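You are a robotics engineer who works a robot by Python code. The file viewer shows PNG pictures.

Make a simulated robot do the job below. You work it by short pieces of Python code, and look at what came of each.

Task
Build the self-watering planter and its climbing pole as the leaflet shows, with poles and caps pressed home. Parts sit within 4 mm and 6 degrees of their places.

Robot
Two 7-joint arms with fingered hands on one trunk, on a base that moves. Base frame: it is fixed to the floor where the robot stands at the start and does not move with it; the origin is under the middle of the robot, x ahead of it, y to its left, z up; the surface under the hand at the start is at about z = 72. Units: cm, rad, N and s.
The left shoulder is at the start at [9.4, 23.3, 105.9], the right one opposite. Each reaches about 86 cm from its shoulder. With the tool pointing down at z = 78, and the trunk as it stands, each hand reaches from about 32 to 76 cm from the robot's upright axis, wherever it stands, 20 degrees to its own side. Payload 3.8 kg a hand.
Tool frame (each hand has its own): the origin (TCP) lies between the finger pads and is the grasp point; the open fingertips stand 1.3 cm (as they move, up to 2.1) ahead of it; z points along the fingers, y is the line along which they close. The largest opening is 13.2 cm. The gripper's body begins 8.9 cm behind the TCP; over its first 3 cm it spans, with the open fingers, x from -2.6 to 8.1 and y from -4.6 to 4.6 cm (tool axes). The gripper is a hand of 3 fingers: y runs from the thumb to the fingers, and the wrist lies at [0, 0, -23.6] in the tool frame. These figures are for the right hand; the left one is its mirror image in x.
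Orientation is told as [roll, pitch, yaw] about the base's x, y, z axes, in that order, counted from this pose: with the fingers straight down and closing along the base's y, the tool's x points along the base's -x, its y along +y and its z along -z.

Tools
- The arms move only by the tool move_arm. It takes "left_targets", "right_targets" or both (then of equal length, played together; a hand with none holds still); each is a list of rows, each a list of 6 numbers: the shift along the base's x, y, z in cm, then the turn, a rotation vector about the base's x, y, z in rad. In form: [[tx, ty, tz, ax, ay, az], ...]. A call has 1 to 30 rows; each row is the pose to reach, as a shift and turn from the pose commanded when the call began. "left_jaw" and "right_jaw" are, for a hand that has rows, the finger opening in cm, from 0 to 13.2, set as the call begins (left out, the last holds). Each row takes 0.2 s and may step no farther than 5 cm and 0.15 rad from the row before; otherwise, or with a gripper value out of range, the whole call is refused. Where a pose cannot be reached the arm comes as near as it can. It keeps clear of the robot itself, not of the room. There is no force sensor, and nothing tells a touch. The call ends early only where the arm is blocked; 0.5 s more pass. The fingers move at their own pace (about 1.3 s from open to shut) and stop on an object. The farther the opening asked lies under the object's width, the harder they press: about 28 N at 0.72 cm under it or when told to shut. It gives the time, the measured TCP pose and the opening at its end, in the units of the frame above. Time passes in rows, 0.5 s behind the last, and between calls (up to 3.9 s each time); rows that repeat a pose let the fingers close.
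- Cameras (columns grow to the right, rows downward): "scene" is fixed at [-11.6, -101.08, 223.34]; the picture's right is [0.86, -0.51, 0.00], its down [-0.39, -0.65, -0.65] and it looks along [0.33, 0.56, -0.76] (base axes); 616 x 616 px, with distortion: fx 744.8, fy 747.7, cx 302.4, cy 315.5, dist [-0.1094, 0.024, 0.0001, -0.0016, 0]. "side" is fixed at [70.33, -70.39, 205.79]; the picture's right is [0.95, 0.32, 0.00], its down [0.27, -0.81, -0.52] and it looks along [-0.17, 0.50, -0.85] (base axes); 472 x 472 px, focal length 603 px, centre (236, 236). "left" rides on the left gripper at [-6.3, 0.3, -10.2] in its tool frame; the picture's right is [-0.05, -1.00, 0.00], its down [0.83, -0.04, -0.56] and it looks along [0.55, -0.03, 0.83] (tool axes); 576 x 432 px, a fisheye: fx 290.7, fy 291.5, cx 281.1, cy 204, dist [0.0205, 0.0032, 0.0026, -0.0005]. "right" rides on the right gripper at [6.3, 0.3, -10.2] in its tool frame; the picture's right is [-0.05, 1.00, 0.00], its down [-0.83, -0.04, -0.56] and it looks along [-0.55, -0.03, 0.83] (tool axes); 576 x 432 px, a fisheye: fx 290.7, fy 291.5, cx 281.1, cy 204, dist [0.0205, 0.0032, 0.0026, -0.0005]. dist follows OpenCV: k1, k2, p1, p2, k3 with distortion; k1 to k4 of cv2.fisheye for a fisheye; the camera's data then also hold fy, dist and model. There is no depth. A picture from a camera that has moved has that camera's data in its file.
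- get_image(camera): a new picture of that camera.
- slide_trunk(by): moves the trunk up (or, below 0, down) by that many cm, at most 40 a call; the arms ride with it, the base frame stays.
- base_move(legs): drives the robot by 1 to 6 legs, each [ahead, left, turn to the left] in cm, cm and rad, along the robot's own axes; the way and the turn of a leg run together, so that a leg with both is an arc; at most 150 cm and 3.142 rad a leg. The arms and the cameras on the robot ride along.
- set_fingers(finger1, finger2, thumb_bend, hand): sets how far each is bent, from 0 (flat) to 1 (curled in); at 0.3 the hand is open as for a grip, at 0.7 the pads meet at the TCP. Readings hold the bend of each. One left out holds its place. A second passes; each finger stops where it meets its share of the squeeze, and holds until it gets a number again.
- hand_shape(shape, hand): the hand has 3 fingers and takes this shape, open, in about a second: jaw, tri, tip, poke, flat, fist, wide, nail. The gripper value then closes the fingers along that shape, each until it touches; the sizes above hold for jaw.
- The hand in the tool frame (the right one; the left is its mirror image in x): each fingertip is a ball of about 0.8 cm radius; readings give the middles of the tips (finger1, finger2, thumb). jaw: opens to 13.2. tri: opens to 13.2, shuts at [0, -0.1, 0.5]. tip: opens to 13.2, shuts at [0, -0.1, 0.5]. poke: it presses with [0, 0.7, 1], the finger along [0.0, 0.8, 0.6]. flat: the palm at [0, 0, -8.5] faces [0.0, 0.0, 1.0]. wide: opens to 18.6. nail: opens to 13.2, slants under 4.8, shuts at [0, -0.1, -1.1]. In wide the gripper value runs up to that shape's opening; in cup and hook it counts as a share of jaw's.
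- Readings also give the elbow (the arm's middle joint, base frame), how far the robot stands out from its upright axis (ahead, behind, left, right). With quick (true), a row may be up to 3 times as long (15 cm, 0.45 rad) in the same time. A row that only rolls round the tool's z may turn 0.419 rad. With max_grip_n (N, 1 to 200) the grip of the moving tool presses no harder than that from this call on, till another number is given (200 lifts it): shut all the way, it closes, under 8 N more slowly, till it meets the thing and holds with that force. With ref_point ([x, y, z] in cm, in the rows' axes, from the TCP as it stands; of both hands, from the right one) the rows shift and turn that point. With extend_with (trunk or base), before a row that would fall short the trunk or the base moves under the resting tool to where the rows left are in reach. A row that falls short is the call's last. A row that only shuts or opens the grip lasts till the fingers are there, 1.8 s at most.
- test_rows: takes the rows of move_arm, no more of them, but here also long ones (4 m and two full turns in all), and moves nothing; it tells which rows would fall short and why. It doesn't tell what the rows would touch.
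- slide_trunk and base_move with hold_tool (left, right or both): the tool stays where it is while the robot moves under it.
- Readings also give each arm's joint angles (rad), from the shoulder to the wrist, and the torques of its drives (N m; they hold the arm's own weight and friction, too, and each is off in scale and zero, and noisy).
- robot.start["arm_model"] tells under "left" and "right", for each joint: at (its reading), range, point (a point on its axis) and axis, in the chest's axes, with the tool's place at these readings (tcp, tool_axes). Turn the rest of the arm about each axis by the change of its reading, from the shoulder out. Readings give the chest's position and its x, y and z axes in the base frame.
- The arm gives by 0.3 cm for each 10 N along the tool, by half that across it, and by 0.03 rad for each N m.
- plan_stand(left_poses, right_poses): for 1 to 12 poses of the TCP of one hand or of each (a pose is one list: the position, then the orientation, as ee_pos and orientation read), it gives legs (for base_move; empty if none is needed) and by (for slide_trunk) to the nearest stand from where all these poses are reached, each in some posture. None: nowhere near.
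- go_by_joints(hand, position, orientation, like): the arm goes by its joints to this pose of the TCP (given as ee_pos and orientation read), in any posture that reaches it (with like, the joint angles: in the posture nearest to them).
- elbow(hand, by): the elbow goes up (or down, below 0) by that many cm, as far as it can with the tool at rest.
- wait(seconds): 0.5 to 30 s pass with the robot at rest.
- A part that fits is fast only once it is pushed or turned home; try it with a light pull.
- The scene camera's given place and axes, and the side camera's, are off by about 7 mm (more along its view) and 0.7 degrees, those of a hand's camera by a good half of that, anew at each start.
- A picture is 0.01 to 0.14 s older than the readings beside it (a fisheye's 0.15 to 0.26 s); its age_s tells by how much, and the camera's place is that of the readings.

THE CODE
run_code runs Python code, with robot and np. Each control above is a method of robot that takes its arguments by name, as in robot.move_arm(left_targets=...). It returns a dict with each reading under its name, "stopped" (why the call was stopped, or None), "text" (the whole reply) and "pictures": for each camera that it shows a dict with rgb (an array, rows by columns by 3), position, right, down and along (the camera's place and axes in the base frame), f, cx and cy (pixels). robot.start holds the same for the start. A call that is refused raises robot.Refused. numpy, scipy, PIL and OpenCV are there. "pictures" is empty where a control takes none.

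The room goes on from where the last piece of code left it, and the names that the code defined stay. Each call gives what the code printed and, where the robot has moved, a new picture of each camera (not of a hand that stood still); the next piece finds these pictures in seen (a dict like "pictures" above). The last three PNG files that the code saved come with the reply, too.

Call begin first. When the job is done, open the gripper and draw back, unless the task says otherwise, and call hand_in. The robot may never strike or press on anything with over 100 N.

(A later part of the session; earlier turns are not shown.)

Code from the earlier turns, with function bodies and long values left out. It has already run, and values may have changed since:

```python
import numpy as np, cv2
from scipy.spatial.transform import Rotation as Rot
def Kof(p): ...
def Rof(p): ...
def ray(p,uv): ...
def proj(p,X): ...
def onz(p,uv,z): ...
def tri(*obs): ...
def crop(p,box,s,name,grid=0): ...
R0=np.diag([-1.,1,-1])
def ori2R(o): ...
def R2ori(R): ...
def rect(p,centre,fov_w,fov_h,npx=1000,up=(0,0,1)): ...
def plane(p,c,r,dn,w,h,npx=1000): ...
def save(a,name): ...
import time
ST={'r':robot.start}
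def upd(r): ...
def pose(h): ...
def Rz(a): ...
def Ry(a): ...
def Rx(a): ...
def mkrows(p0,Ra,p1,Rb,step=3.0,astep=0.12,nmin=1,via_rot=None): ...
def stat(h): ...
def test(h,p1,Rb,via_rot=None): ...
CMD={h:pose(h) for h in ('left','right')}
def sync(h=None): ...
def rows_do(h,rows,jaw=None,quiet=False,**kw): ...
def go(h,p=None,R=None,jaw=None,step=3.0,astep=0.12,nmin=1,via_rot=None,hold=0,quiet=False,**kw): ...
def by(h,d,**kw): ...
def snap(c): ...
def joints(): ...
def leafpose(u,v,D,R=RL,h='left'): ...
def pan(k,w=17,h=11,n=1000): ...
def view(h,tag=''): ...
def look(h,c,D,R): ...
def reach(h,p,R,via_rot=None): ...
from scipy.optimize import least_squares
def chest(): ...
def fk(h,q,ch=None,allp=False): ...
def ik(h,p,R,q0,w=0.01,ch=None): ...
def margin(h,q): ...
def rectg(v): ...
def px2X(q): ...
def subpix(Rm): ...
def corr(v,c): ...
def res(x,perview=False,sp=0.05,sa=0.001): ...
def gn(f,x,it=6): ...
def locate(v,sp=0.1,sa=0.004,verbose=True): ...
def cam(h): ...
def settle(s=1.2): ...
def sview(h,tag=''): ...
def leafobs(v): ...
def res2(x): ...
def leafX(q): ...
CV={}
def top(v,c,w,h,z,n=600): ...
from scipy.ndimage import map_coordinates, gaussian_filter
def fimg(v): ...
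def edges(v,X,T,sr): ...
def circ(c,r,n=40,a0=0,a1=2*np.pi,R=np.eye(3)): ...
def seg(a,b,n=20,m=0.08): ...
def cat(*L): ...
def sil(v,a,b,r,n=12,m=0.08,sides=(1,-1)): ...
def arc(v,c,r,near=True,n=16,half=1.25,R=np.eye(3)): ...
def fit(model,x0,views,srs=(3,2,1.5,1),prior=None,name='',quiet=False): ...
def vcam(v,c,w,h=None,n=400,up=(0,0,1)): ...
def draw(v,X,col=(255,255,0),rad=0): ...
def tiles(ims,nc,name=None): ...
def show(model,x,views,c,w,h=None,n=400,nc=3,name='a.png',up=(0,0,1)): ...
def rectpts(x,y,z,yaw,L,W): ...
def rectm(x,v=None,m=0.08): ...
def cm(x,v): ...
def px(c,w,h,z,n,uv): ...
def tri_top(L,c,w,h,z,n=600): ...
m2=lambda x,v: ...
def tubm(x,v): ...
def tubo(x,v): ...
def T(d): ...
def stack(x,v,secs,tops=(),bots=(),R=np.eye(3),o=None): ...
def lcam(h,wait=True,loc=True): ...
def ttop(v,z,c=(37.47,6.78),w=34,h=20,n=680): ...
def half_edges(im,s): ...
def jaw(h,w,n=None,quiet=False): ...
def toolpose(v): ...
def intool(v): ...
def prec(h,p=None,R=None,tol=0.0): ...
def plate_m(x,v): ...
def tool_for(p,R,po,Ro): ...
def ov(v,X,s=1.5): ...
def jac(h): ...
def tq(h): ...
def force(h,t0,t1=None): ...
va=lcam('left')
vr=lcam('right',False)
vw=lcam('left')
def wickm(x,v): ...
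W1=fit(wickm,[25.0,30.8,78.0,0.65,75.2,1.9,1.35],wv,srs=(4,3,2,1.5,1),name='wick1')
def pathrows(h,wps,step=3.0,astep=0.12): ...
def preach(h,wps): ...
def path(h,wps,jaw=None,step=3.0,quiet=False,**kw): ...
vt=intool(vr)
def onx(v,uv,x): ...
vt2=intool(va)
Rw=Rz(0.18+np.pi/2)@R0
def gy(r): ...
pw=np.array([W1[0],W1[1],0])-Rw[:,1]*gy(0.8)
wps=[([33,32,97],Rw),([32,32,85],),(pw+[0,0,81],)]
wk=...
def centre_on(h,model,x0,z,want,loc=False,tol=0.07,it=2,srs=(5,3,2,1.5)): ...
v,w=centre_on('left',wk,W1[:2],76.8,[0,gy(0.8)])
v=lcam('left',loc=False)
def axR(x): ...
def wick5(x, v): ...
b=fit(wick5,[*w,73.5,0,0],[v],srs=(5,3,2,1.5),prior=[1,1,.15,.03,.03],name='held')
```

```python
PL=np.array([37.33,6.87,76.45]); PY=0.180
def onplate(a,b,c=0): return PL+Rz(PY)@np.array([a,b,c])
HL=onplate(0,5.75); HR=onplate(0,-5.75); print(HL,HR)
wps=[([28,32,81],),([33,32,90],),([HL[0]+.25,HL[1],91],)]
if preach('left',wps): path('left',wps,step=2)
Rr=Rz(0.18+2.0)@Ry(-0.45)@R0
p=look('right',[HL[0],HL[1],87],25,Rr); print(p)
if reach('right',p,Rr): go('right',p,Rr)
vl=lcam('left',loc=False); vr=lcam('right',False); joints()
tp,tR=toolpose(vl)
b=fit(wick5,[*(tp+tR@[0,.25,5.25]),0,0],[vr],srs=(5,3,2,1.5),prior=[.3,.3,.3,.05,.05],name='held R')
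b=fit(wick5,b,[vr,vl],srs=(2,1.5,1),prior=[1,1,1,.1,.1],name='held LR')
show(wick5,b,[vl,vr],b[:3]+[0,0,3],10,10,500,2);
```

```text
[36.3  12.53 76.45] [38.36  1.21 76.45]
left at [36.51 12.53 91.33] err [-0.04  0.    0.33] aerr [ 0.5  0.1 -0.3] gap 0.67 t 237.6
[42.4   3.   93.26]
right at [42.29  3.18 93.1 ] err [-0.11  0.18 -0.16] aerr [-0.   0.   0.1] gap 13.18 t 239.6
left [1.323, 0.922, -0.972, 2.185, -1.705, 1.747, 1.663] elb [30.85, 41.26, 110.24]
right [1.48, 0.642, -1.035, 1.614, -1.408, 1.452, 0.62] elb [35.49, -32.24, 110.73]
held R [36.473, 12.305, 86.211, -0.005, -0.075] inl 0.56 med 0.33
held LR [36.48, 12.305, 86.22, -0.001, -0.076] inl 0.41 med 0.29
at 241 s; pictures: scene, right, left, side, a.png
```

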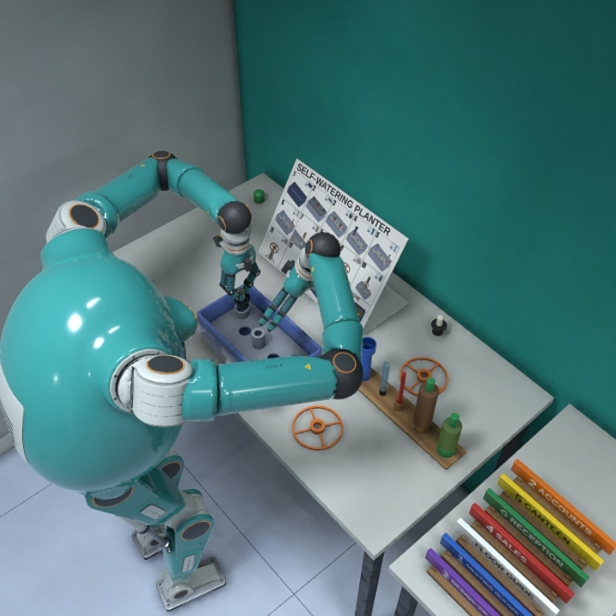

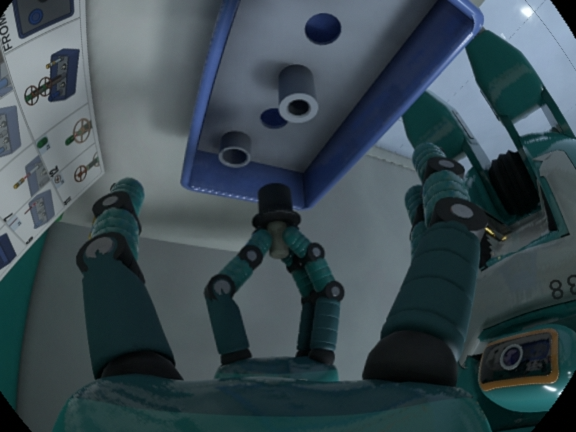

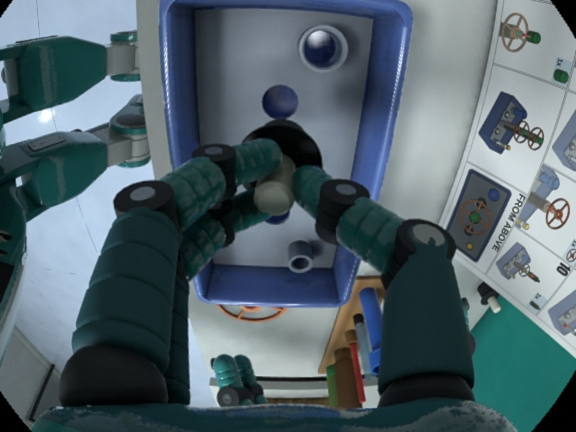

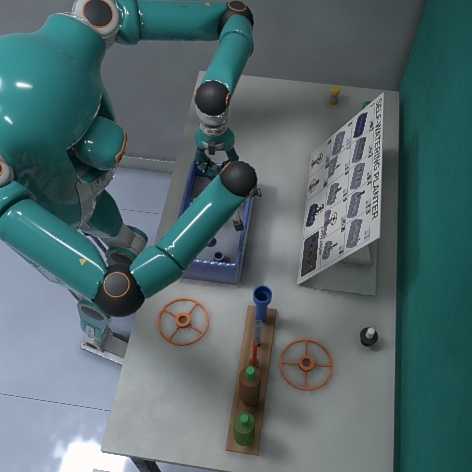

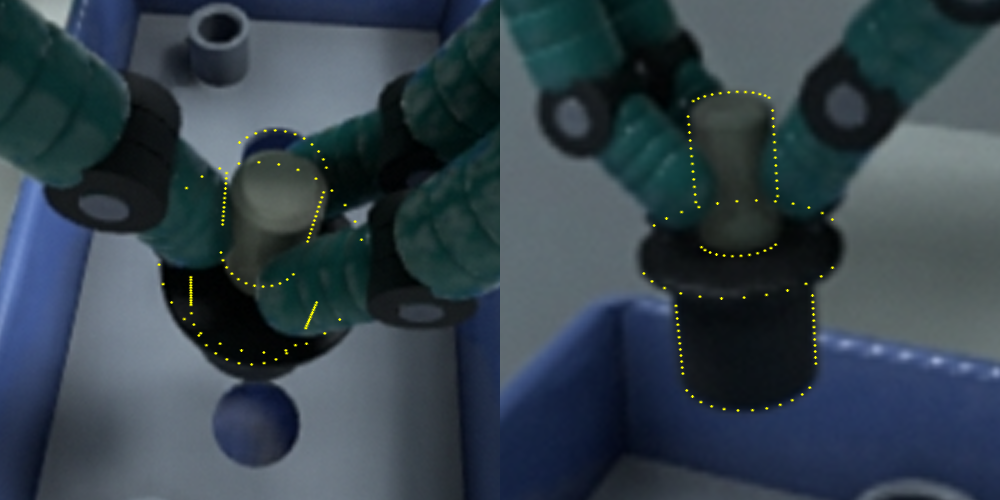

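```python
lib6=r'''
_edges=edges
def teal(v):
    if '_t' not in v or v['_t'][0] is not v['rgb']:
        a=cv2.GaussianBlur(v['rgb'],(0,0),0.8).astype(float); r,g,b=a[...,0],a[...,1],a[...,2]
        m=(g>1.45*r+2)&(b>0.8*g)&(b<1.3*g)
        m=cv2.morphologyEx(m.astype(np.uint8),cv2.MORPH_OPEN,np.ones((3,3),np.uint8))
        v['_t']=(v['rgb'],cv2.dilate(m,np.ones((5,5),np.uint8)).astype(float))
    return v['_t'][1]
MASK={'on':True}
def edges(v,X,T,sr):
    e,n,w=_edges(v,X,T,sr)
    if MASK['on']: w=w*(map_coordinates(teal(v),[e[:,1],e[:,0]],order=0,mode='nearest')<.5)
    return e,n,w
def score(model,x,views,d=1.0):
    s=0
    for v in views:
        X,T=model(x,v); a=proj(v,X); t=proj(v,X+T*.02)-a; t/=np.linalg.norm(t,axis=1)[:,None]+1e-12; n=np.c_[-t[:,1],t[:,0]]*d; I=fimg(v)
        g=np.sqrt(sum((map_coordinates(I[k],(a+n).T[::-1],order=1,mode='nearest')-map_coordinates(I[k],(a-n).T[::-1],order=1,mode='nearest'))**2 for k in range(3)))
        if MASK['on']: g=g*(map_coordinates(teal(v),a.T[::-1],order=0,mode='nearest')<.5)
        s+=np.sqrt(g).sum()
    return s
def search(model,x0,views,sig,n=60,it=8,seed=0):
    rng=np.random.default_rng(seed); m=np.array(x0,float); sg=np.array(sig,float); s=sg.copy()
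    for k in range(it):
        Xs=m+rng.normal(size=(n,len(m)))*s; Xs[0]=m; d=2.0 if k<it//2 else 1.2
        sc=np.array([score(model,x,views,d)-2*np.sum(((x-x0)/sg)**2) for x in Xs]); el=Xs[np.argsort(-sc)[:n//6]]
        m=el.mean(0); s=0.5*s+0.5*el.std(0)
    return m
'''
open('lib6.py','w').write(lib6); exec(lib6)
def wick5(x,v):
    return stack(x,v,[(3.9,6.0,0.81),(0.1,2.4,1.4)],[(6.0,0.81),(3.19,2.03)],[(2.89,2.03),(0.05,1.4)],R=axR(x),o=np.array(x[:3]))
t0=time.time(); b0=search(wick5,b+[-.15,.3,0,0,0],[vl,vr],[.25,.25,.2,.04,.04]); print(b0,time.time()-t0)
b=fit(wick5,b0,[vr,vl],srs=(2,1.5,1),prior=[1,1,1,.1,.1],name='held LR')
show(wick5,b,[vl,vr],b[:3]+[0,0,3],10,10,500,2);
```

```text
[36.26 12.59 86.03  0.   -0.04] 2.1192944049835205
held LR [36.281, 12.603, 86.014, 0.015, -0.058] inl 0.30 med 0.26
at 241 s; pictures: a.png
```

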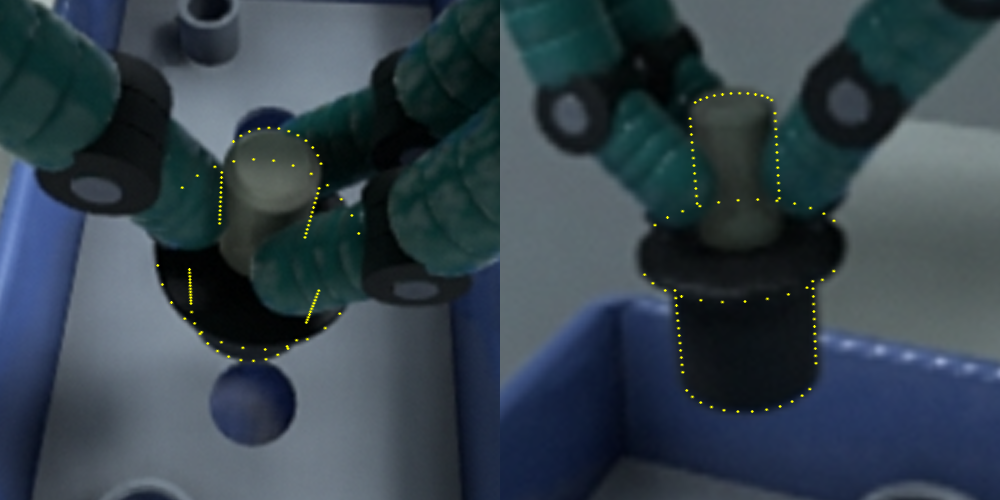

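```python
def move_obj(h,b,target,axis_to=(0,0,1),tilt=True,step=1.0,extraR=None,quiet=False,**kw):
    """b: measured point + tilt of the held part; bring the point to target and the axis upright"""
    p,R=CMD[h]; dR=axR(b).T if tilt else np.eye(3)
    if extraR is not None: dR=extraR@dR
    return go(h,np.array(target,float)+dR@(p-b[:3]),dR@R,step=step,astep=0.06,quiet=quiet,**kw)
def holem(z,r): return lambda x,v:circ([x[0],x[1],z],r,32)
for v in (vl,vr): fit(lambda x,v:circ([x[0],x[1],76.45],x[2],32),[*HL[:2],1.55],[v],name='hole')
Rr=Rz(0.18+2.35)@Ry(-0.2)@R0; p=look('right',[HL[0],HL[1],78],28,Rr); print(p)
if reach('right',p,Rr): go('right',p,Rr)
move_obj('left',b,HL+[0,0,0.8],step=1.2)
vl=lcam('left',loc=False); vr=lcam('right',False)
b0=search(wick5,[*(HL+[0,0,.8]),0,0],[vl,vr],[.15,.15,.15,.02,.02]); b=fit(wick5,b0,[vr,vl],srs=(2,1.5,1),prior=[1,1,1,.1,.1],name='held LR')
tiles([draw(draw(vcam(v,b[:3]+[0,0,2],10,10,500),wick5(b,v)[0]),circ(HL,1.55)[0],(255,0,0)) for v in (vl,vr)],2,'a.png');
```

```text
hole [36.17, 12.635, 1.547] inl 0.97 med 0.11
hole [36.162, 12.681, 1.529] inl 0.69 med 0.15
[45.41  5.48 88.97]
right at [45.29  5.45 89.  ] err [-0.12 -0.03  0.03] aerr [0.4 0.2 0. ] gap 13.18 t 242.0
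left at [36.68 12.52 82.29] err [-0.18 -0.    0.08] aerr [ 0.5 -0.  -0.2] gap 0.67 t 244.0
held LR [36.24, 12.339, 77.17, -0.0, 0.011] inl 0.21 med 0.25
at 245 s; pictures: scene, right, left, side, a.png
```

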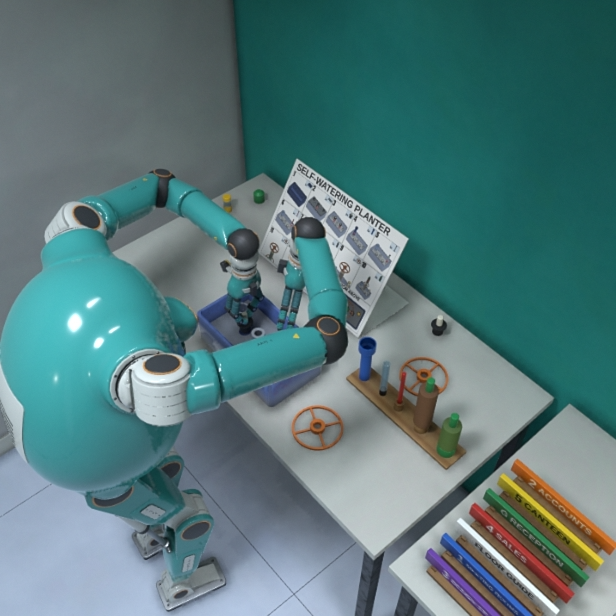

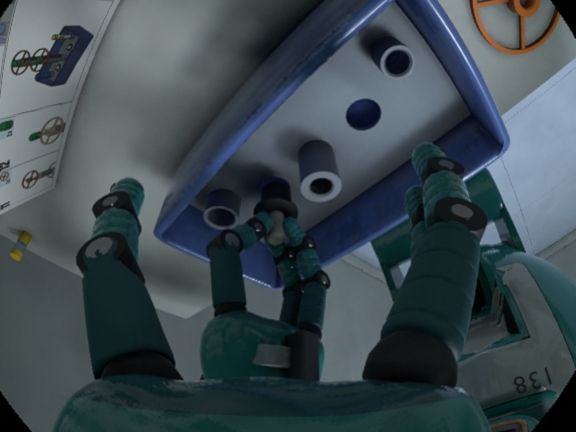

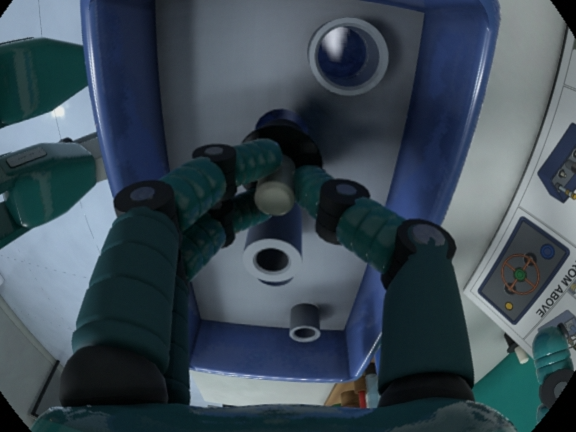

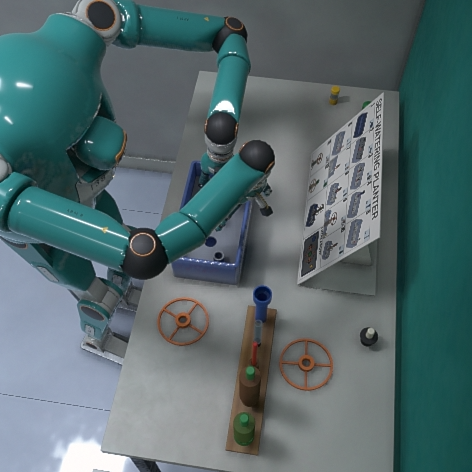

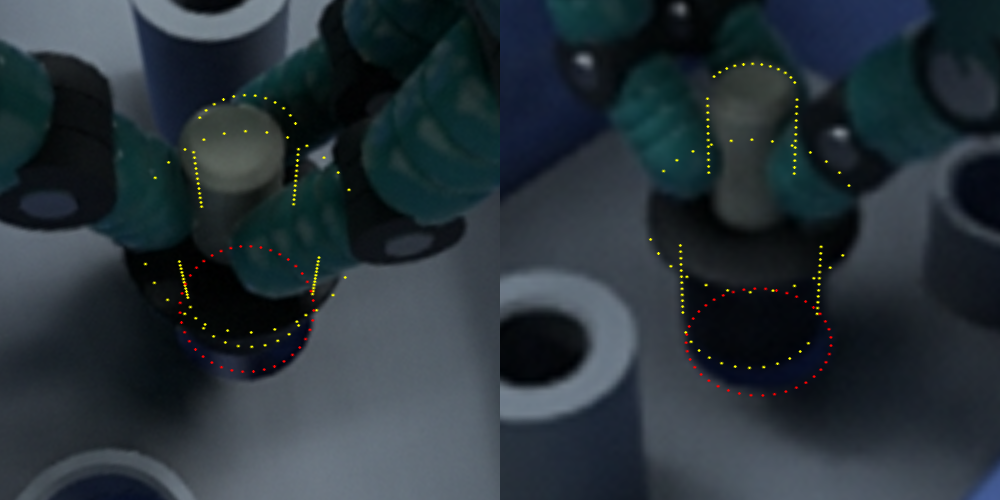

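```python
ALLV=[]
_lcam=lcam
def lcam(h,wait=True,loc=True):
    v=_lcam(h,wait,loc); ALLV.append(v); return v
PG=dict(hm=4.55,hs=2.54,Rm=1.70,rm=1.03,Rs=1.33,rs=0.93,Rb=1.84,rb=1.43,rh=1.55,a=2.98,b=10.78,c=5.75)
def platec(x,v=None,g=None,skip=()):
    g=g or PG; o=np.array(x[:3]); R=Rz(x[3]); P=lambda a,b,c:o+R@np.array([a,b,c]); L=[]
    if 'm' not in skip: L+=[circ(P(0,0,g['hm']),g['Rm'],28),circ(P(0,0,g['hm']),g['rm'],20)]
    if 's' not in skip: L+=[circ(P(g['a'],-g['b'],g['hs']),g['Rs'],24),circ(P(g['a'],-g['b'],g['hs']),g['rs'],20)]
    if 'b' not in skip: L+=[circ(P(g['a'],g['b'],g['hs']),g['Rb'],28),circ(P(g['a'],g['b'],g['hs']),g['rb'],24)]
    if 'hl' not in skip: L+=[circ(P(0,g['c'],0),g['rh'],24)]
    if 'hr' not in skip: L+=[circ(P(0,-g['c'],0),g['rh'],24)]
    return cat(*L)
def loccam(v,model,sp=0.1,sa=0.002,srs=(3,2,1.5,1),quiet=True):
    c=np.zeros(6); pr=np.array([sp]*3+[sa]*3)
    for sr in srs:
        w=corr(v,c); X,T=model(w); e,n,wt=edges(w,X,T,sr)
        for k in ('_f','_t'):
            if k in w: v[k]=w[k]
        s=least_squares(lambda c:np.r_[((proj(corr(v,c),X)-e)*n).sum(1)*wt/0.5,c/pr],c,loss='cauchy' if sr<2.5 else 'soft_l1',x_scale=pr); c=s.x
    r=s.fun[:-6][wt>0]*.5/wt[wt>0]
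    if not quiet: print('cam shift',c[:3]@Rof(v),'rot',c[3:]@Rof(v)*57.3,'n',int((np.abs(r)<.5).sum()),'of',len(r))
    return corr(v,c),c
pvs=[va,vw,vl,vr]; keys=list(PG); X4=np.array([*PL,PY])
for it in range(3):
    lv=[loccam(v,lambda w:platec(X4))  for v in pvs]; sh=np.mean([c[:3]@Rof(v) for (w,c),v in zip(lv,pvs)],0)
    x=fit(lambda x,v:platec(x,v,dict(zip(keys,x[4:]))),[*X4,*PG.values()],[w for w,c in lv],srs=(1.5,1),prior=[.2,.2,.1,.01]+[.05]*len(keys),quiet=it<2,name='plate')
    X4=x[:4].copy(); X4[:3]-=sh; PG=dict(zip(keys,x[4:])); print(X4,sh)
lv=[loccam(v,lambda w:platec(X4),quiet=False)[0] for v in pvs]
tiles([draw(vcam(v,X4[:3]+[0,0,2],28,18,700,up=(1,0,0)),platec(X4)[0]) for v in lv],2,'a.png');
```

```text
[37.41  6.88 76.55  0.18] [-0.08 -0.01 -0.07]
[37.41  6.89 76.58  0.18] [ 0.   -0.01 -0.02]
plate [37.408, 6.894, 76.581, 0.18, 4.515, 2.459, 1.703, 1.067, 1.333, 0.907, 1.836, 1.414, 1.545, 2.994, 10.774, 5.797] inl 0.68 med 0.23
[37.4   6.9  76.58  0.18] [ 0.01 -0.   -0.  ]
cam shift [-0.04  0.01  0.11] rot [ 0.08  0.08 -0.05] n 133 of 162
cam shift [-0.03  0.06 -0.05] rot [ 0.08 -0.01 -0.05] n 145 of 171
cam shift [ 0.06 -0.19 -0.07] rot [ 0.02  0.17 -0.06] n 114 of 139
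cam shift [0.03 0.12 0.01] rot [-0.16 -0.12  0.01] n 128 of 151
at 245 s; pictures: a.png
```

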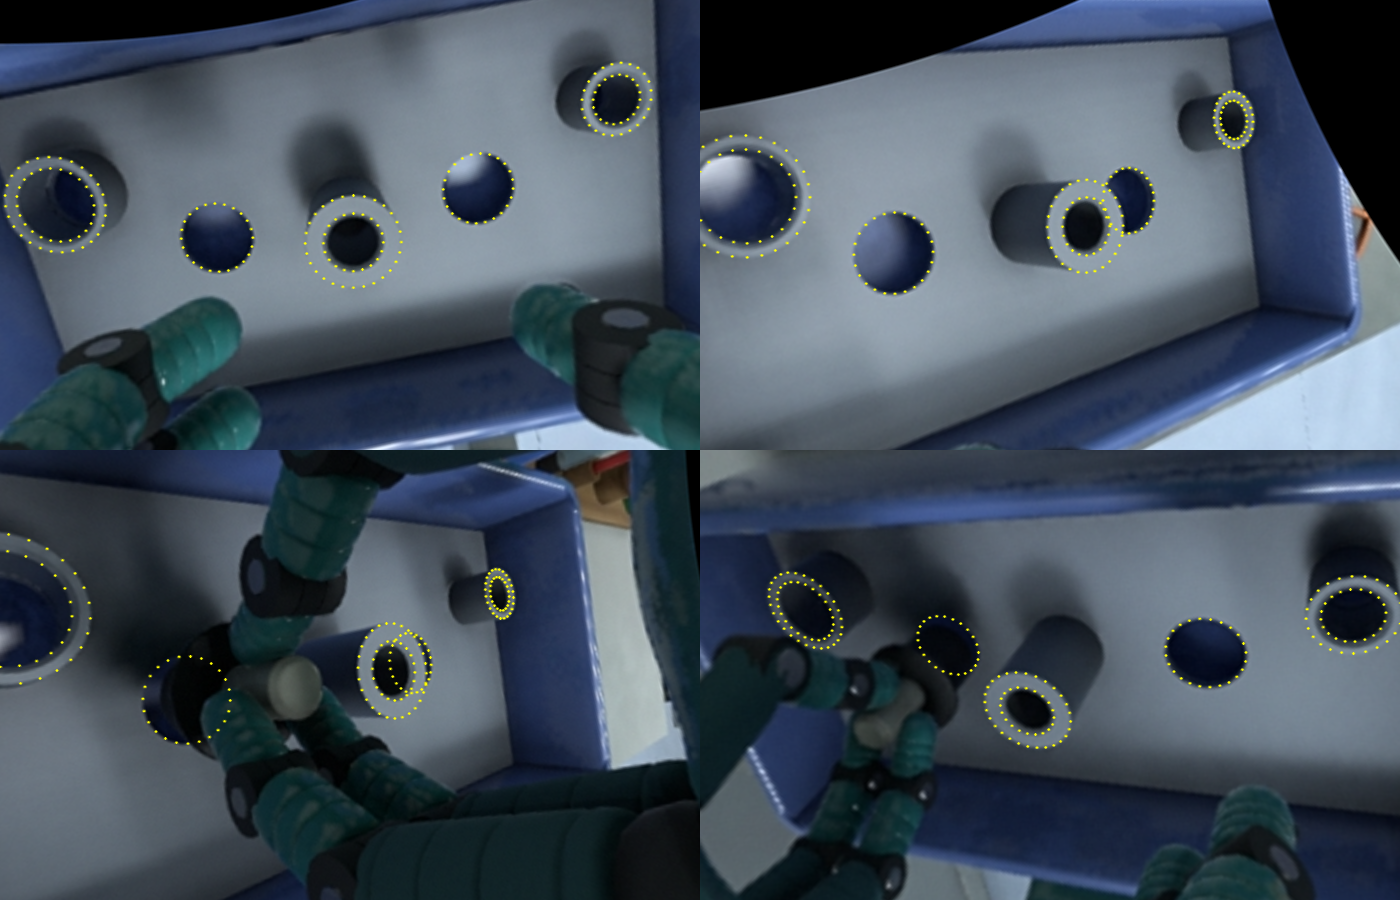

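```python
def onplate(a,b,c=0): return X4[:3]+Rz(X4[3])@np.array([a,b,c])
HL=onplate(0,PG['c']); HR=onplate(0,-PG['c']); print(HL,HR)
def both(model,hands=('left','right'),quiet=True):
    settle(); return [loccam(lcam(h,False,False),model,quiet=quiet)[0] for h in hands]
def gain(v,g=2.0):
    w=dict(v); w['rgb']=(255*(v['rgb']/255.)**(1/g)).astype(np.uint8); return w
l,r=lv[2:]
b0=search(wick5,[*(HL+[0,0,.7]),0,0],[l,r],[.15,.15,.15,.02,.02]); b=fit(wick5,b0,[r,l],srs=(2,1.5,1),prior=[1,1,1,.1,.1],name='held LR'); print(b[:3]-HL)
tiles([draw(draw(gain(vcam(v,b[:3]+[0,0,2],10,10,500),1.6),wick5(b,v)[0]),circ(HL,1.55)[0],(255,0,0)) for v in (l,r)],2,'a.png');
```

```text
[36.36 12.6  76.58] [38.44  1.19 76.58]
held LR [36.213, 12.713, 76.813, -0.01, -0.003] inl 0.20 med 0.29
[-0.14  0.11  0.23]
at 245 s; pictures: a.png
```

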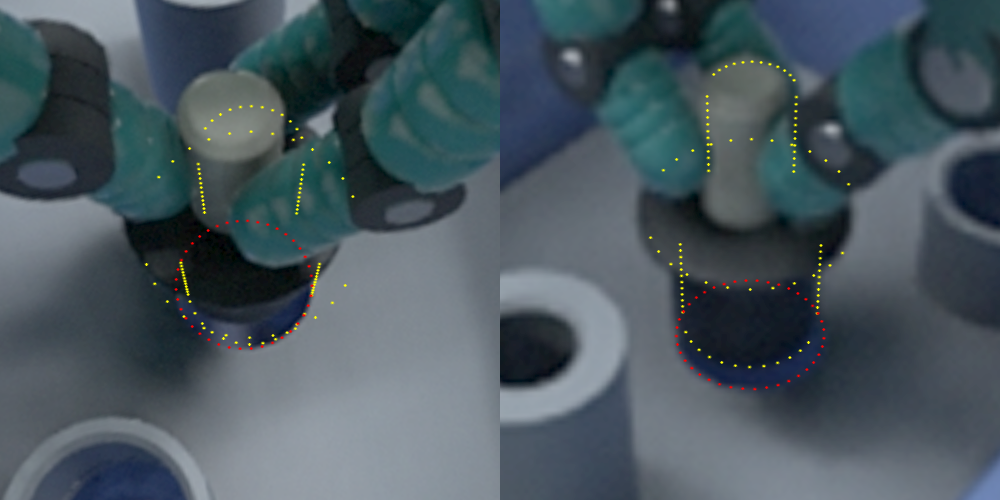

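```python
def to_tool(b,tp,tR): return (np.array(b[:3])-tp)@tR, tR.T@axR(b)[:,2]
def from_tool(o,tp,tR):
    a=tR@o[1]; rv=np.cross([0,0,1],a); rv*=np.arcsin(min(np.linalg.norm(rv),1))/max(np.linalg.norm(rv),1e-9); return np.r_[tp+tR@o[0],rv[:2]]
OT=to_tool([36.281,12.603,86.014,0.015,-0.058],tp,tR); print(OT)
b0=from_tool(OT,*toolpose(l)); print(np.round(b0,3),b0[:3]-HL)
b=fit(wick5,b0,[r,l],srs=(2,1.5,1),prior=[.15,.15,.15,.02,.02],name='held LR'); print(b[:3]-HL)
tiles([draw(draw(gain(vcam(v,b[:3]+[0,0,2],10,10,500),1.6),wick5(b,v)[0]),circ(HL,1.55)[0],(255,0,0)) for v in (l,r)],2,'a.png');
```

```text
(array([-0.03,  0.01,  5.06]), array([-0.  ,  0.06, -1.  ]))
[36.5  12.39 77.24  0.   -0.  ] [ 0.14 -0.21  0.66]
held LR [36.516, 12.425, 77.285, 0.015, -0.016] inl 0.22 med 0.18
[ 0.16 -0.18  0.7 ]
at 245 s; pictures: a.png
```

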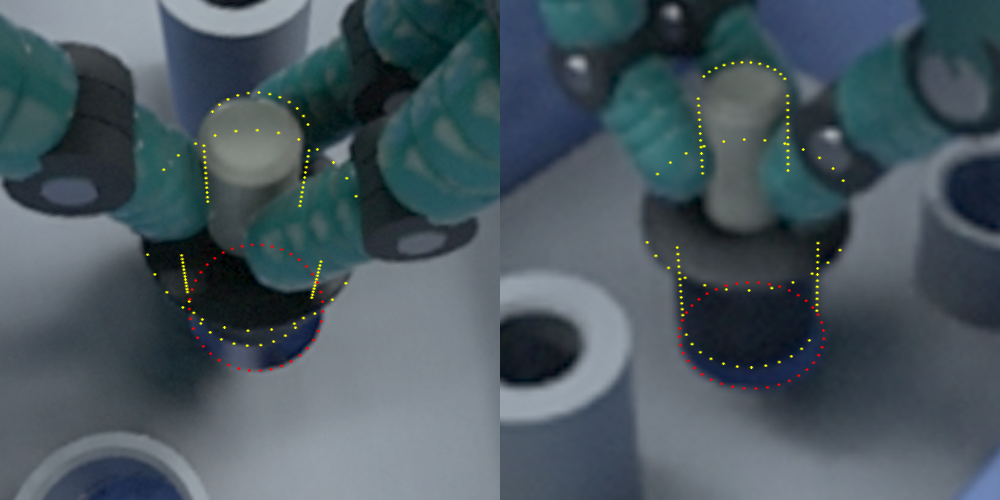

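```python
def descend(h,dz,step=0.3,fmax=5,flat=6,t0=None,verbose=True):
    """go down by dz in steps; stop when the estimated push exceeds fmax"""
    done=0; t0=tq(h) if t0 is None else t0; out=[]
    while done<dz-1e-6:
        s=min(step,dz-done); by(h,[0,0,-s],quiet=True,nmin=2); done+=s; f=force(h,t0); p=pose(h)[0]
        out.append('%.2f z%.2f e%.2f F(%.1f %.1f %.1f)'%(done,p[2],p[2]-CMD[h][0][2],*f))
        if f[2]>fmax or np.hypot(f[0],f[1])>flat: out.append('STOP'); break
    if verbose: print(' | '.join(out))
    return done,t0
pm=lambda w:platec(X4,skip=('hl',))
by('left',[-0.15,0.19,-0.2],quiet=True)
l=loccam(lcam('left',loc=False),pm)[0]; b0=from_tool(OT,*toolpose(l)); print(b0[:3]-HL,b0[3:]*57.3)
if np.hypot(*(b0[:2]-HL[:2]))>0.07:
    by('left',np.r_[HL[:2]-b0[:2],0],quiet=True); l=loccam(lcam('left',loc=False),pm)[0]; b0=from_tool(OT,*toolpose(l)); print(b0[:3]-HL)
d,t0=descend('left',1.5)
l=loccam(lcam('left',loc=False),pm)[0]; b0=from_tool(OT,*toolpose(l)); print(b0[:3]-HL)
```

```text
[0.01 0.06 0.51] [ 0.14 -0.12]
0.30 z81.88 e0.17 F(-0.4 0.4 1.2) | 0.60 z81.59 e0.18 F(-0.4 0.5 1.7) | 0.90 z81.20 e0.09 F(-0.4 -0.6 0.0) | 1.20 z80.97 e0.16 F(-0.5 -0.6 -0.5) | 1.50 z80.66 e0.15 F(-0.3 -0.2 0.5)
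[-0.08  0.09 -1.01]
at 251 s; pictures: scene, left, side
```

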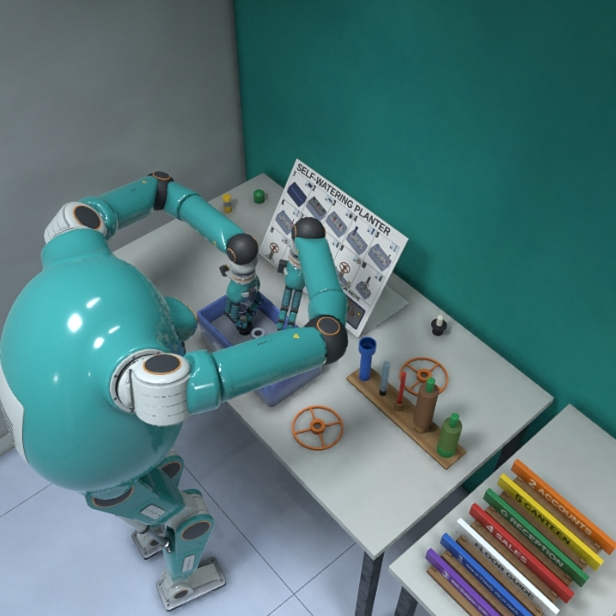

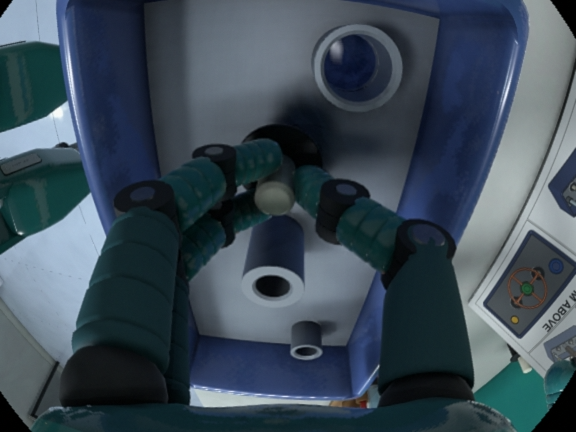

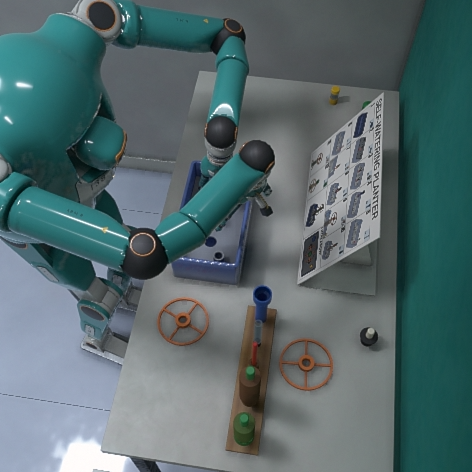

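```python
d,t0=descend('left',2.3,step=0.25,fmax=3.5,t0=t0)
l=loccam(lcam('left',loc=False),pm)[0]; b0=from_tool(OT,*toolpose(l)); print(b0[:3]-HL)
if b0[2]-HL[2]<-2.7:
    jaw('left',3.4); by('left',[0,0,7],step=1.5)
    l,r=both(pm)
    def wseat(x,v): return stack(x,v,[(3.5,6.0,0.81)],[(6.0,0.81),(3.19,2.03)],[(2.89,2.03),(3.19,0.81)],R=axR(x),o=np.array(x[:3]))
    b=fit(wseat,[*(HL-[0,0,2.9]),0,0],[l,r],srs=(3,2,1.5,1),prior=[.5,.5,.5,.05,.05],name='seated'); print(b[:3]-HL)
    tiles([draw(gain(vcam(v,b[:3]+[0,0,4],10,10,400),1.4),wseat(b,v)[0]) for v in (l,r)],2,'a.png')
```

```text
0.25 z80.55 e0.29 F(0.2 -0.5 0.3) | 0.50 z80.20 e0.19 F(-0.2 0.1 0.9) | 0.75 z79.79 e0.03 F(-0.3 0.3 0.7) | 1.00 z79.52 e0.01 F(-0.4 -0.5 0.9) | 1.25 z79.39 e0.13 F(-0.0 -0.0 1.4) | 1.50 z79.12 e0.11 F(-0.2 0.5 1.7) | 1.75 z78.80 e0.04 F(0.2 0.2 0.2) | 2.00 z78.83 e0.32 F(1.1 -1.2 4.9) | STOP
[-0.    0.03 -2.88]
left gap 3.68 tips [[-1.15, 2.53, 0.49], [1.24, 2.46, 0.43], [-0.03, -2.6, 0.42]] bend [0.6, 0.6, 0.59]
left at [36.57 12.72 85.61] err [-0.14  0.01  0.1 ] aerr [ 0.4 -0.3 -0.3] gap 3.68 t 260.6
seated [36.362, 12.565, 73.717, -0.013, 0.004] inl 0.60 med 0.24
[ 0.01 -0.04 -2.86]
at 262 s; pictures: scene, left, side, a.png
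```

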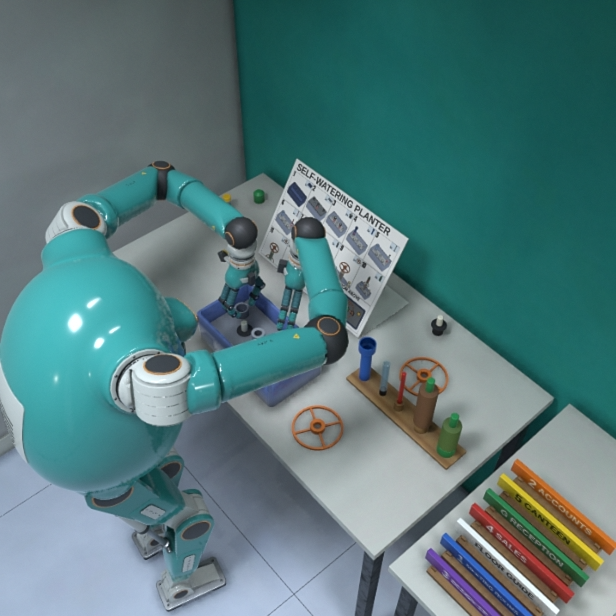

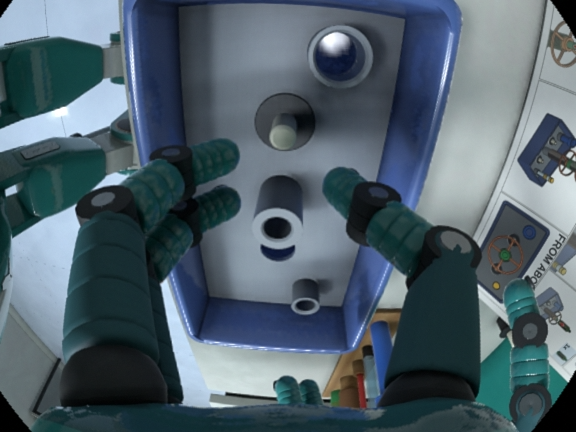

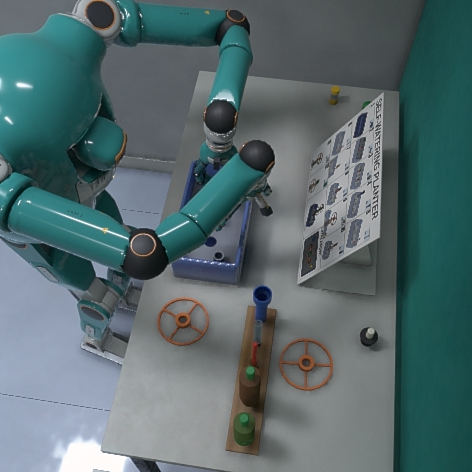

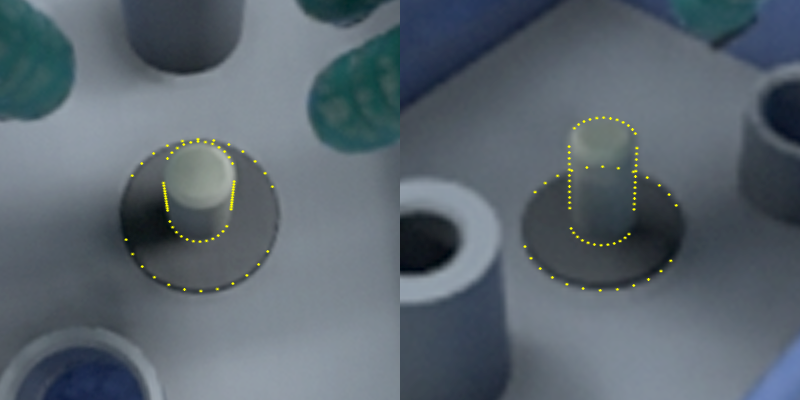

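```python
path('right',[([47,0,98],),([46,-24,112],Rz(0.6)@R0)])
path('left',[([37,14,95],Rz(1.2)@R0),([42,26,110],)])
r=upd(robot.slide_trunk(by=-10)); sync(); stat('left'); stat('right'); print(r['chest position'],r['chest axes'],r['stands out'])
wv=[CV[i] for i in (24,23,25,26,21,13,12)]
W2=fit(lambda x,v:wickm([x[0],x[1],78.0,0.81,75.19,2.03,1.4],v),[81.4,-10.05],wv,srs=(3,2,1.5,1),name='wick2')
cp,cR=chest()
for fw,tn in ((0,.5),(4,.5),(6,.5),(6,.6),(8,.4),(10,.3)):
    ch=(Rz(tn)@cp+[fw,0,0],Rz(tn)@cR); o=[]
    for z in (77.2,86):
        q,e=ik('right',np.r_[W2,z],Rz(0.18+1.57)@R0,np.array(ST['r']['right_joint angles']),ch=ch); o.append((round(e,2),np.round(q,2)))
    print(fw,tn,o)
```

```text
right at [ 45.81 -24.11 112.17] err [-0.19 -0.11  0.17] aerr [ 0.4 -0.3  0.1] gap 13.18 t 266.5
left at [ 41.73  26.18 110.12] err [-0.27  0.18  0.12] aerr [-0.1 -0.2  0. ] gap 3.68 t 269.3
left pos [41.84, 26.13, 100.32] ori [-0.003, -0.002, 1.199] gap 3.68 q [1.742, 1.417, -0.595, 2.046, -1.211, 2.012, 0.782] elb [28.47, 49.09, 110.14] t 271.0
right pos [45.86, -23.94, 102.08] ori [-0.003, -0.007, 0.602] gap 13.18 q [1.916, 1.326, -0.763, 1.878, -1.26, 2.014, 2.072] elb [31.13, -46.58, 111.92] t 271.0
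[4.44, 0.01, 105.73] [[0.8798, 0.0, -0.4753], [0.0, 1.0, 0.0], [0.4753, 0.0, 0.8798]] [51.4, 28.0, 56.4, 53.8]
wick2 [81.4, -9.977] inl 0.47 med 0.33
0 0.5 [(np.float64(0.26), array([ 1.83,  0.89, -1.51,  0.19, -1.28,  1.45,  0.02])), (np.float64(0.17), array([ 1.98,  0.93, -1.51,  0.19, -1.35,  1.6 ,  0.02]))]
4 0.5 [(np.float64(0.0), array([ 1.61,  1.17, -1.05,  0.87, -1.63,  1.51,  0.38])), (np.float64(0.0), array([ 1.76,  1.22, -1.03,  0.88, -1.63,  1.67,  0.39]))]
6 0.5 [(np.float64(0.0), array([ 1.56,  1.23, -1.02,  1.04, -1.62,  1.51,  0.48])), (np.float64(0.0), array([ 1.7 ,  1.28, -1.  ,  1.05, -1.61,  1.68,  0.48]))]
6 0.6 [(np.float64(0.0), array([ 1.42,  1.41, -0.97,  1.16, -1.56,  1.46,  0.51])), (np.float64(0.0), array([ 1.57,  1.47, -0.94,  1.17, -1.54,  1.64,  0.51]))]
8 0.4 [(np.float64(0.0), array([ 1.64,  1.11, -1.06,  1.04, -1.66,  1.52,  0.51])), (np.float64(0.0), array([ 1.77,  1.16, -1.03,  1.05, -1.64,  1.69,  0.51]))]
10 0.3 [(np.float64(0.0), array([ 1.7 ,  0.99, -1.1 ,  1.03, -1.68,  1.54,  0.53])), (np.float64(0.0), array([ 1.83,  1.03, -1.06,  1.04, -1.65,  1.69,  0.54]))]
at 271 s; pictures: scene, right, left, side
```

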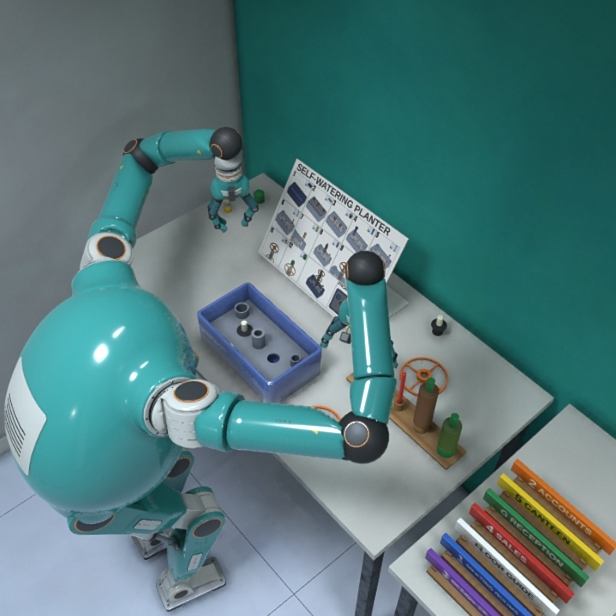

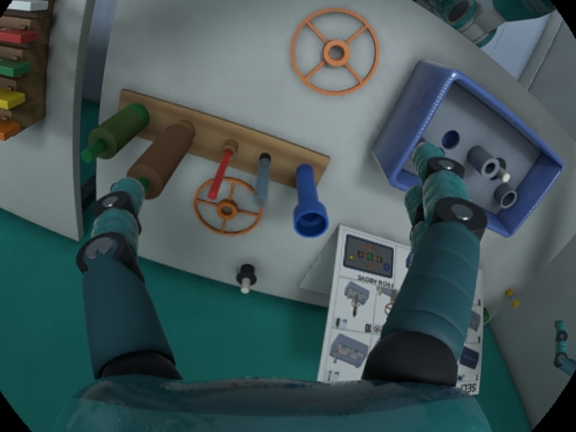

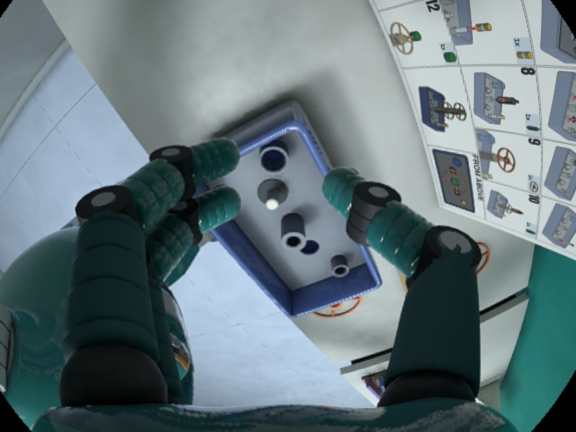

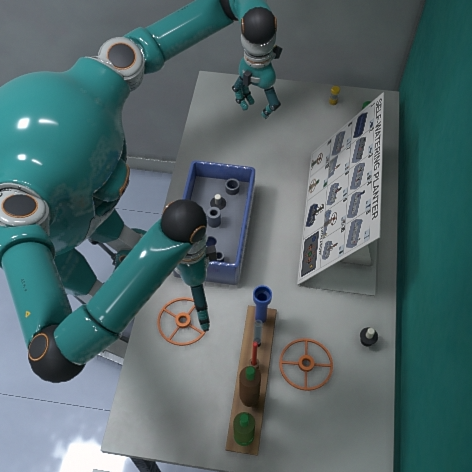

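```python
def tab(P): P=np.array(P); return np.r_[P[0]*np.cos(.179)+P[1]*np.sin(.179),-P[0]*np.sin(.179)+P[1]*np.cos(.179),P[2]]
print('table corners',[tab(onz(CV['d'],u,72)) for u in ((200,71),(399,91),(100,452))],tab(onz(CV['s'],(554,398),72)))
print('grey wall foot',tab(onz(CV['s'],(3,455),0)),tab(onz(CV['d'],(150,161),0)),tab(onz(CV['d'],(128,158),0)))
print('teal wall foot',tab(onz(CV['s'],(470,490),0)),tab(onz(CV['s'],(500,462),0)))
print('corner',[tab(x) for x in [onz(CV['s'],(240,130),z) for z in (60,80,100)]],[tab(onz(CV['d'],(412,50),z)) for z in (60,80,100)])
tiles([np.array(crop(CV['s'],(380,380,600,600),2.5,None,20)),np.array(crop(CV['d'],(90,100,220,230),4.2,None,20))],2,'a.png');
```

```text
table corners [array([23.37, 57.79, 72.  ]), array([84.92, 58.26, 72.  ]), array([ 23.16, -58.17,  72.  ])] [ 84.83 -57.97  72.  ]
grey wall foot [-24.9   69.94   0.  ] [-5.94 75.5   0.  ] [-15.79  75.71  -0.  ]
teal wall foot [ 88.17 -43.57   0.  ] [103.96 -43.32  -0.  ]
corner [array([103.42,  95.87,  60.  ]), array([87.03, 72.13, 80.  ]), array([ 70.63,  48.39, 100.  ])] [array([91.73, 91.39, 60.  ]), array([86.89, 67.63, 80.  ]), array([ 82.06,  43.87, 100.  ])]
at 271 s; pictures: a.png
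```

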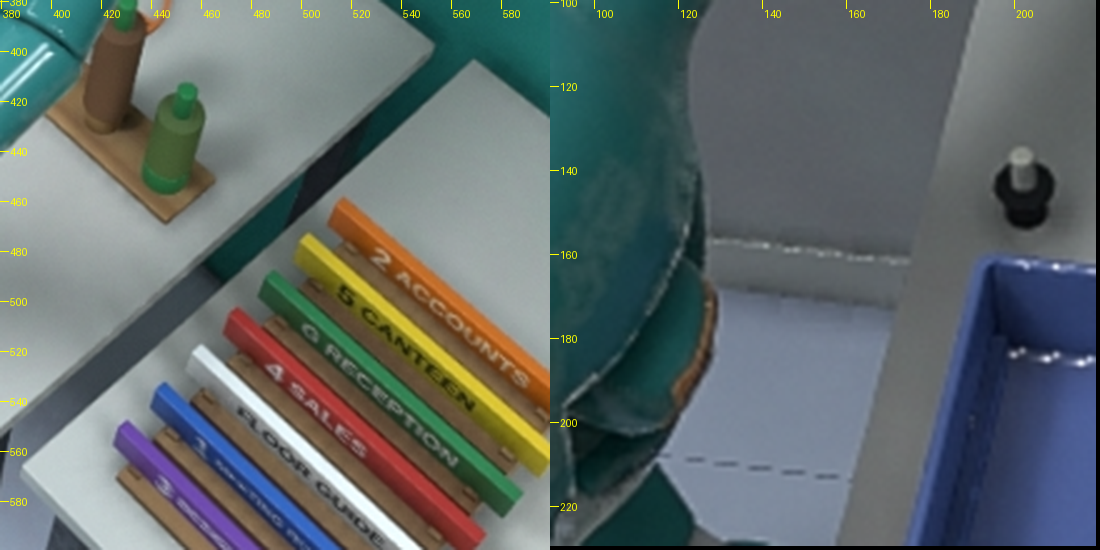

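```python
go('left',[43,12,102],Rz(0.9)@R0)
r=upd(robot.base_move(legs=[[0,0,0.72]])); sync(); stat('left'); stat('right'); print(r['robot x, y, heading'],r['chest position'])
v=cam('right'); locate(v)
Rq=Rz(0.25)@R0; pw=np.array([*W2,0])-Rq[:,1]*gy(0.8)
print(preach('right',[([58,-12,102],Rz(0.6)@R0),([72,-14,96],Rq),(pw+[0,-1,88],),(pw+[0,0,82],),(pw+[0,0,77],)]))
```

```text
left at [ 43.16  12.03 101.93] err [ 0.16  0.03 -0.07] aerr [ 0.1 -0.2  0.1] gap 3.68 t 272.5
left pos [24.46, 37.46, 101.96] ori [0.0, -0.004, 1.624] gap 3.68 q [2.267, 1.133, -1.143, 1.923, -1.14, 1.796, 0.71] elb [0.02, 52.6, 118.07] t 274.9
right pos [50.2, 12.3, 102.06] ori [-0.003, -0.003, 1.324] gap 13.18 q [1.922, 1.328, -0.771, 1.878, -1.258, 2.011, 2.07] elb [54.07, -14.11, 112.01] t 274.9
[0.04, 0.32, 0.725] [3.4, 2.96, 105.69]
loc n 85 dpos [-0.03  0.01  0.07] drot [-0.04 -0.02  0.04] rms 0.08
True
at 275 s; pictures: scene, right, left, side
```

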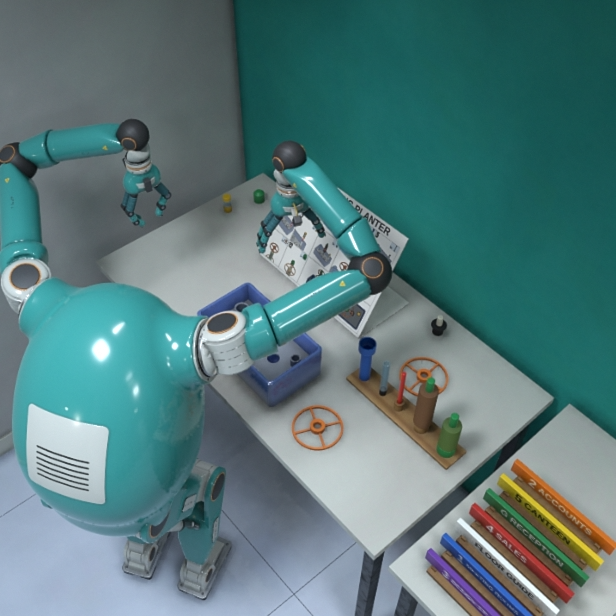

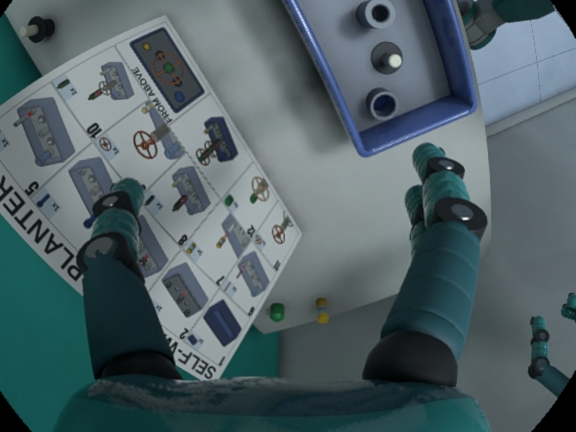

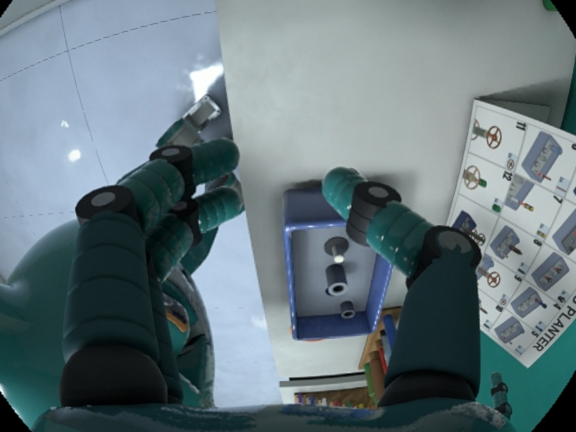

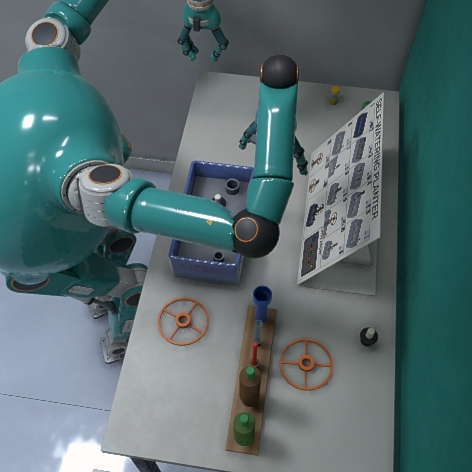

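```python
path('right',[([58,-13,102],Rz(0.6)@R0),([72,-15,96],Rq)],jaw=4.5); joints()
path('right',[(pw+[0,-2,89],),(pw+[0,0,82],)],step=1.5); joints()
v=lcam('right',loc=False); w=fit(wk,W2,[v],srs=(5,3,2,1.5),name='wick'); tp,tR=toolpose(v); print('tool',tp,'in tool',(np.r_[w,78]-tp)@tR)
```

```text
right at [ 71.97 -14.86  95.83] err [-0.03  0.14 -0.17] aerr [-0.2 -0.2  0.3] gap 4.46 t 278.3
left [2.272, 1.133, -1.141, 1.922, -1.136, 1.801, 0.71] elb [-0.01, 52.69, 117.56]
right [1.506, 1.922, -0.908, 1.372, -1.306, 1.714, 1.974] elb [47.08, -30.61, 114.58]
right at [ 81.57 -10.22  81.94] err [ 0.11 -0.02 -0.06] aerr [-0.2 -0.1  0.1] gap 4.46 t 281.5
left [2.271, 1.133, -1.141, 1.922, -1.138, 1.799, 0.71] elb [-0.01, 52.69, 117.56]
right [1.539, 1.48, -1.066, 0.836, -1.473, 1.531, 1.782] elb [53.37, -20.7, 106.35]
wick [81.172, -9.936] inl 0.47 med 0.29
tool [ 81.42 -10.16  81.9 ] in tool [0.2  0.28 3.9 ]
at 283 s; pictures: scene, right, side
```

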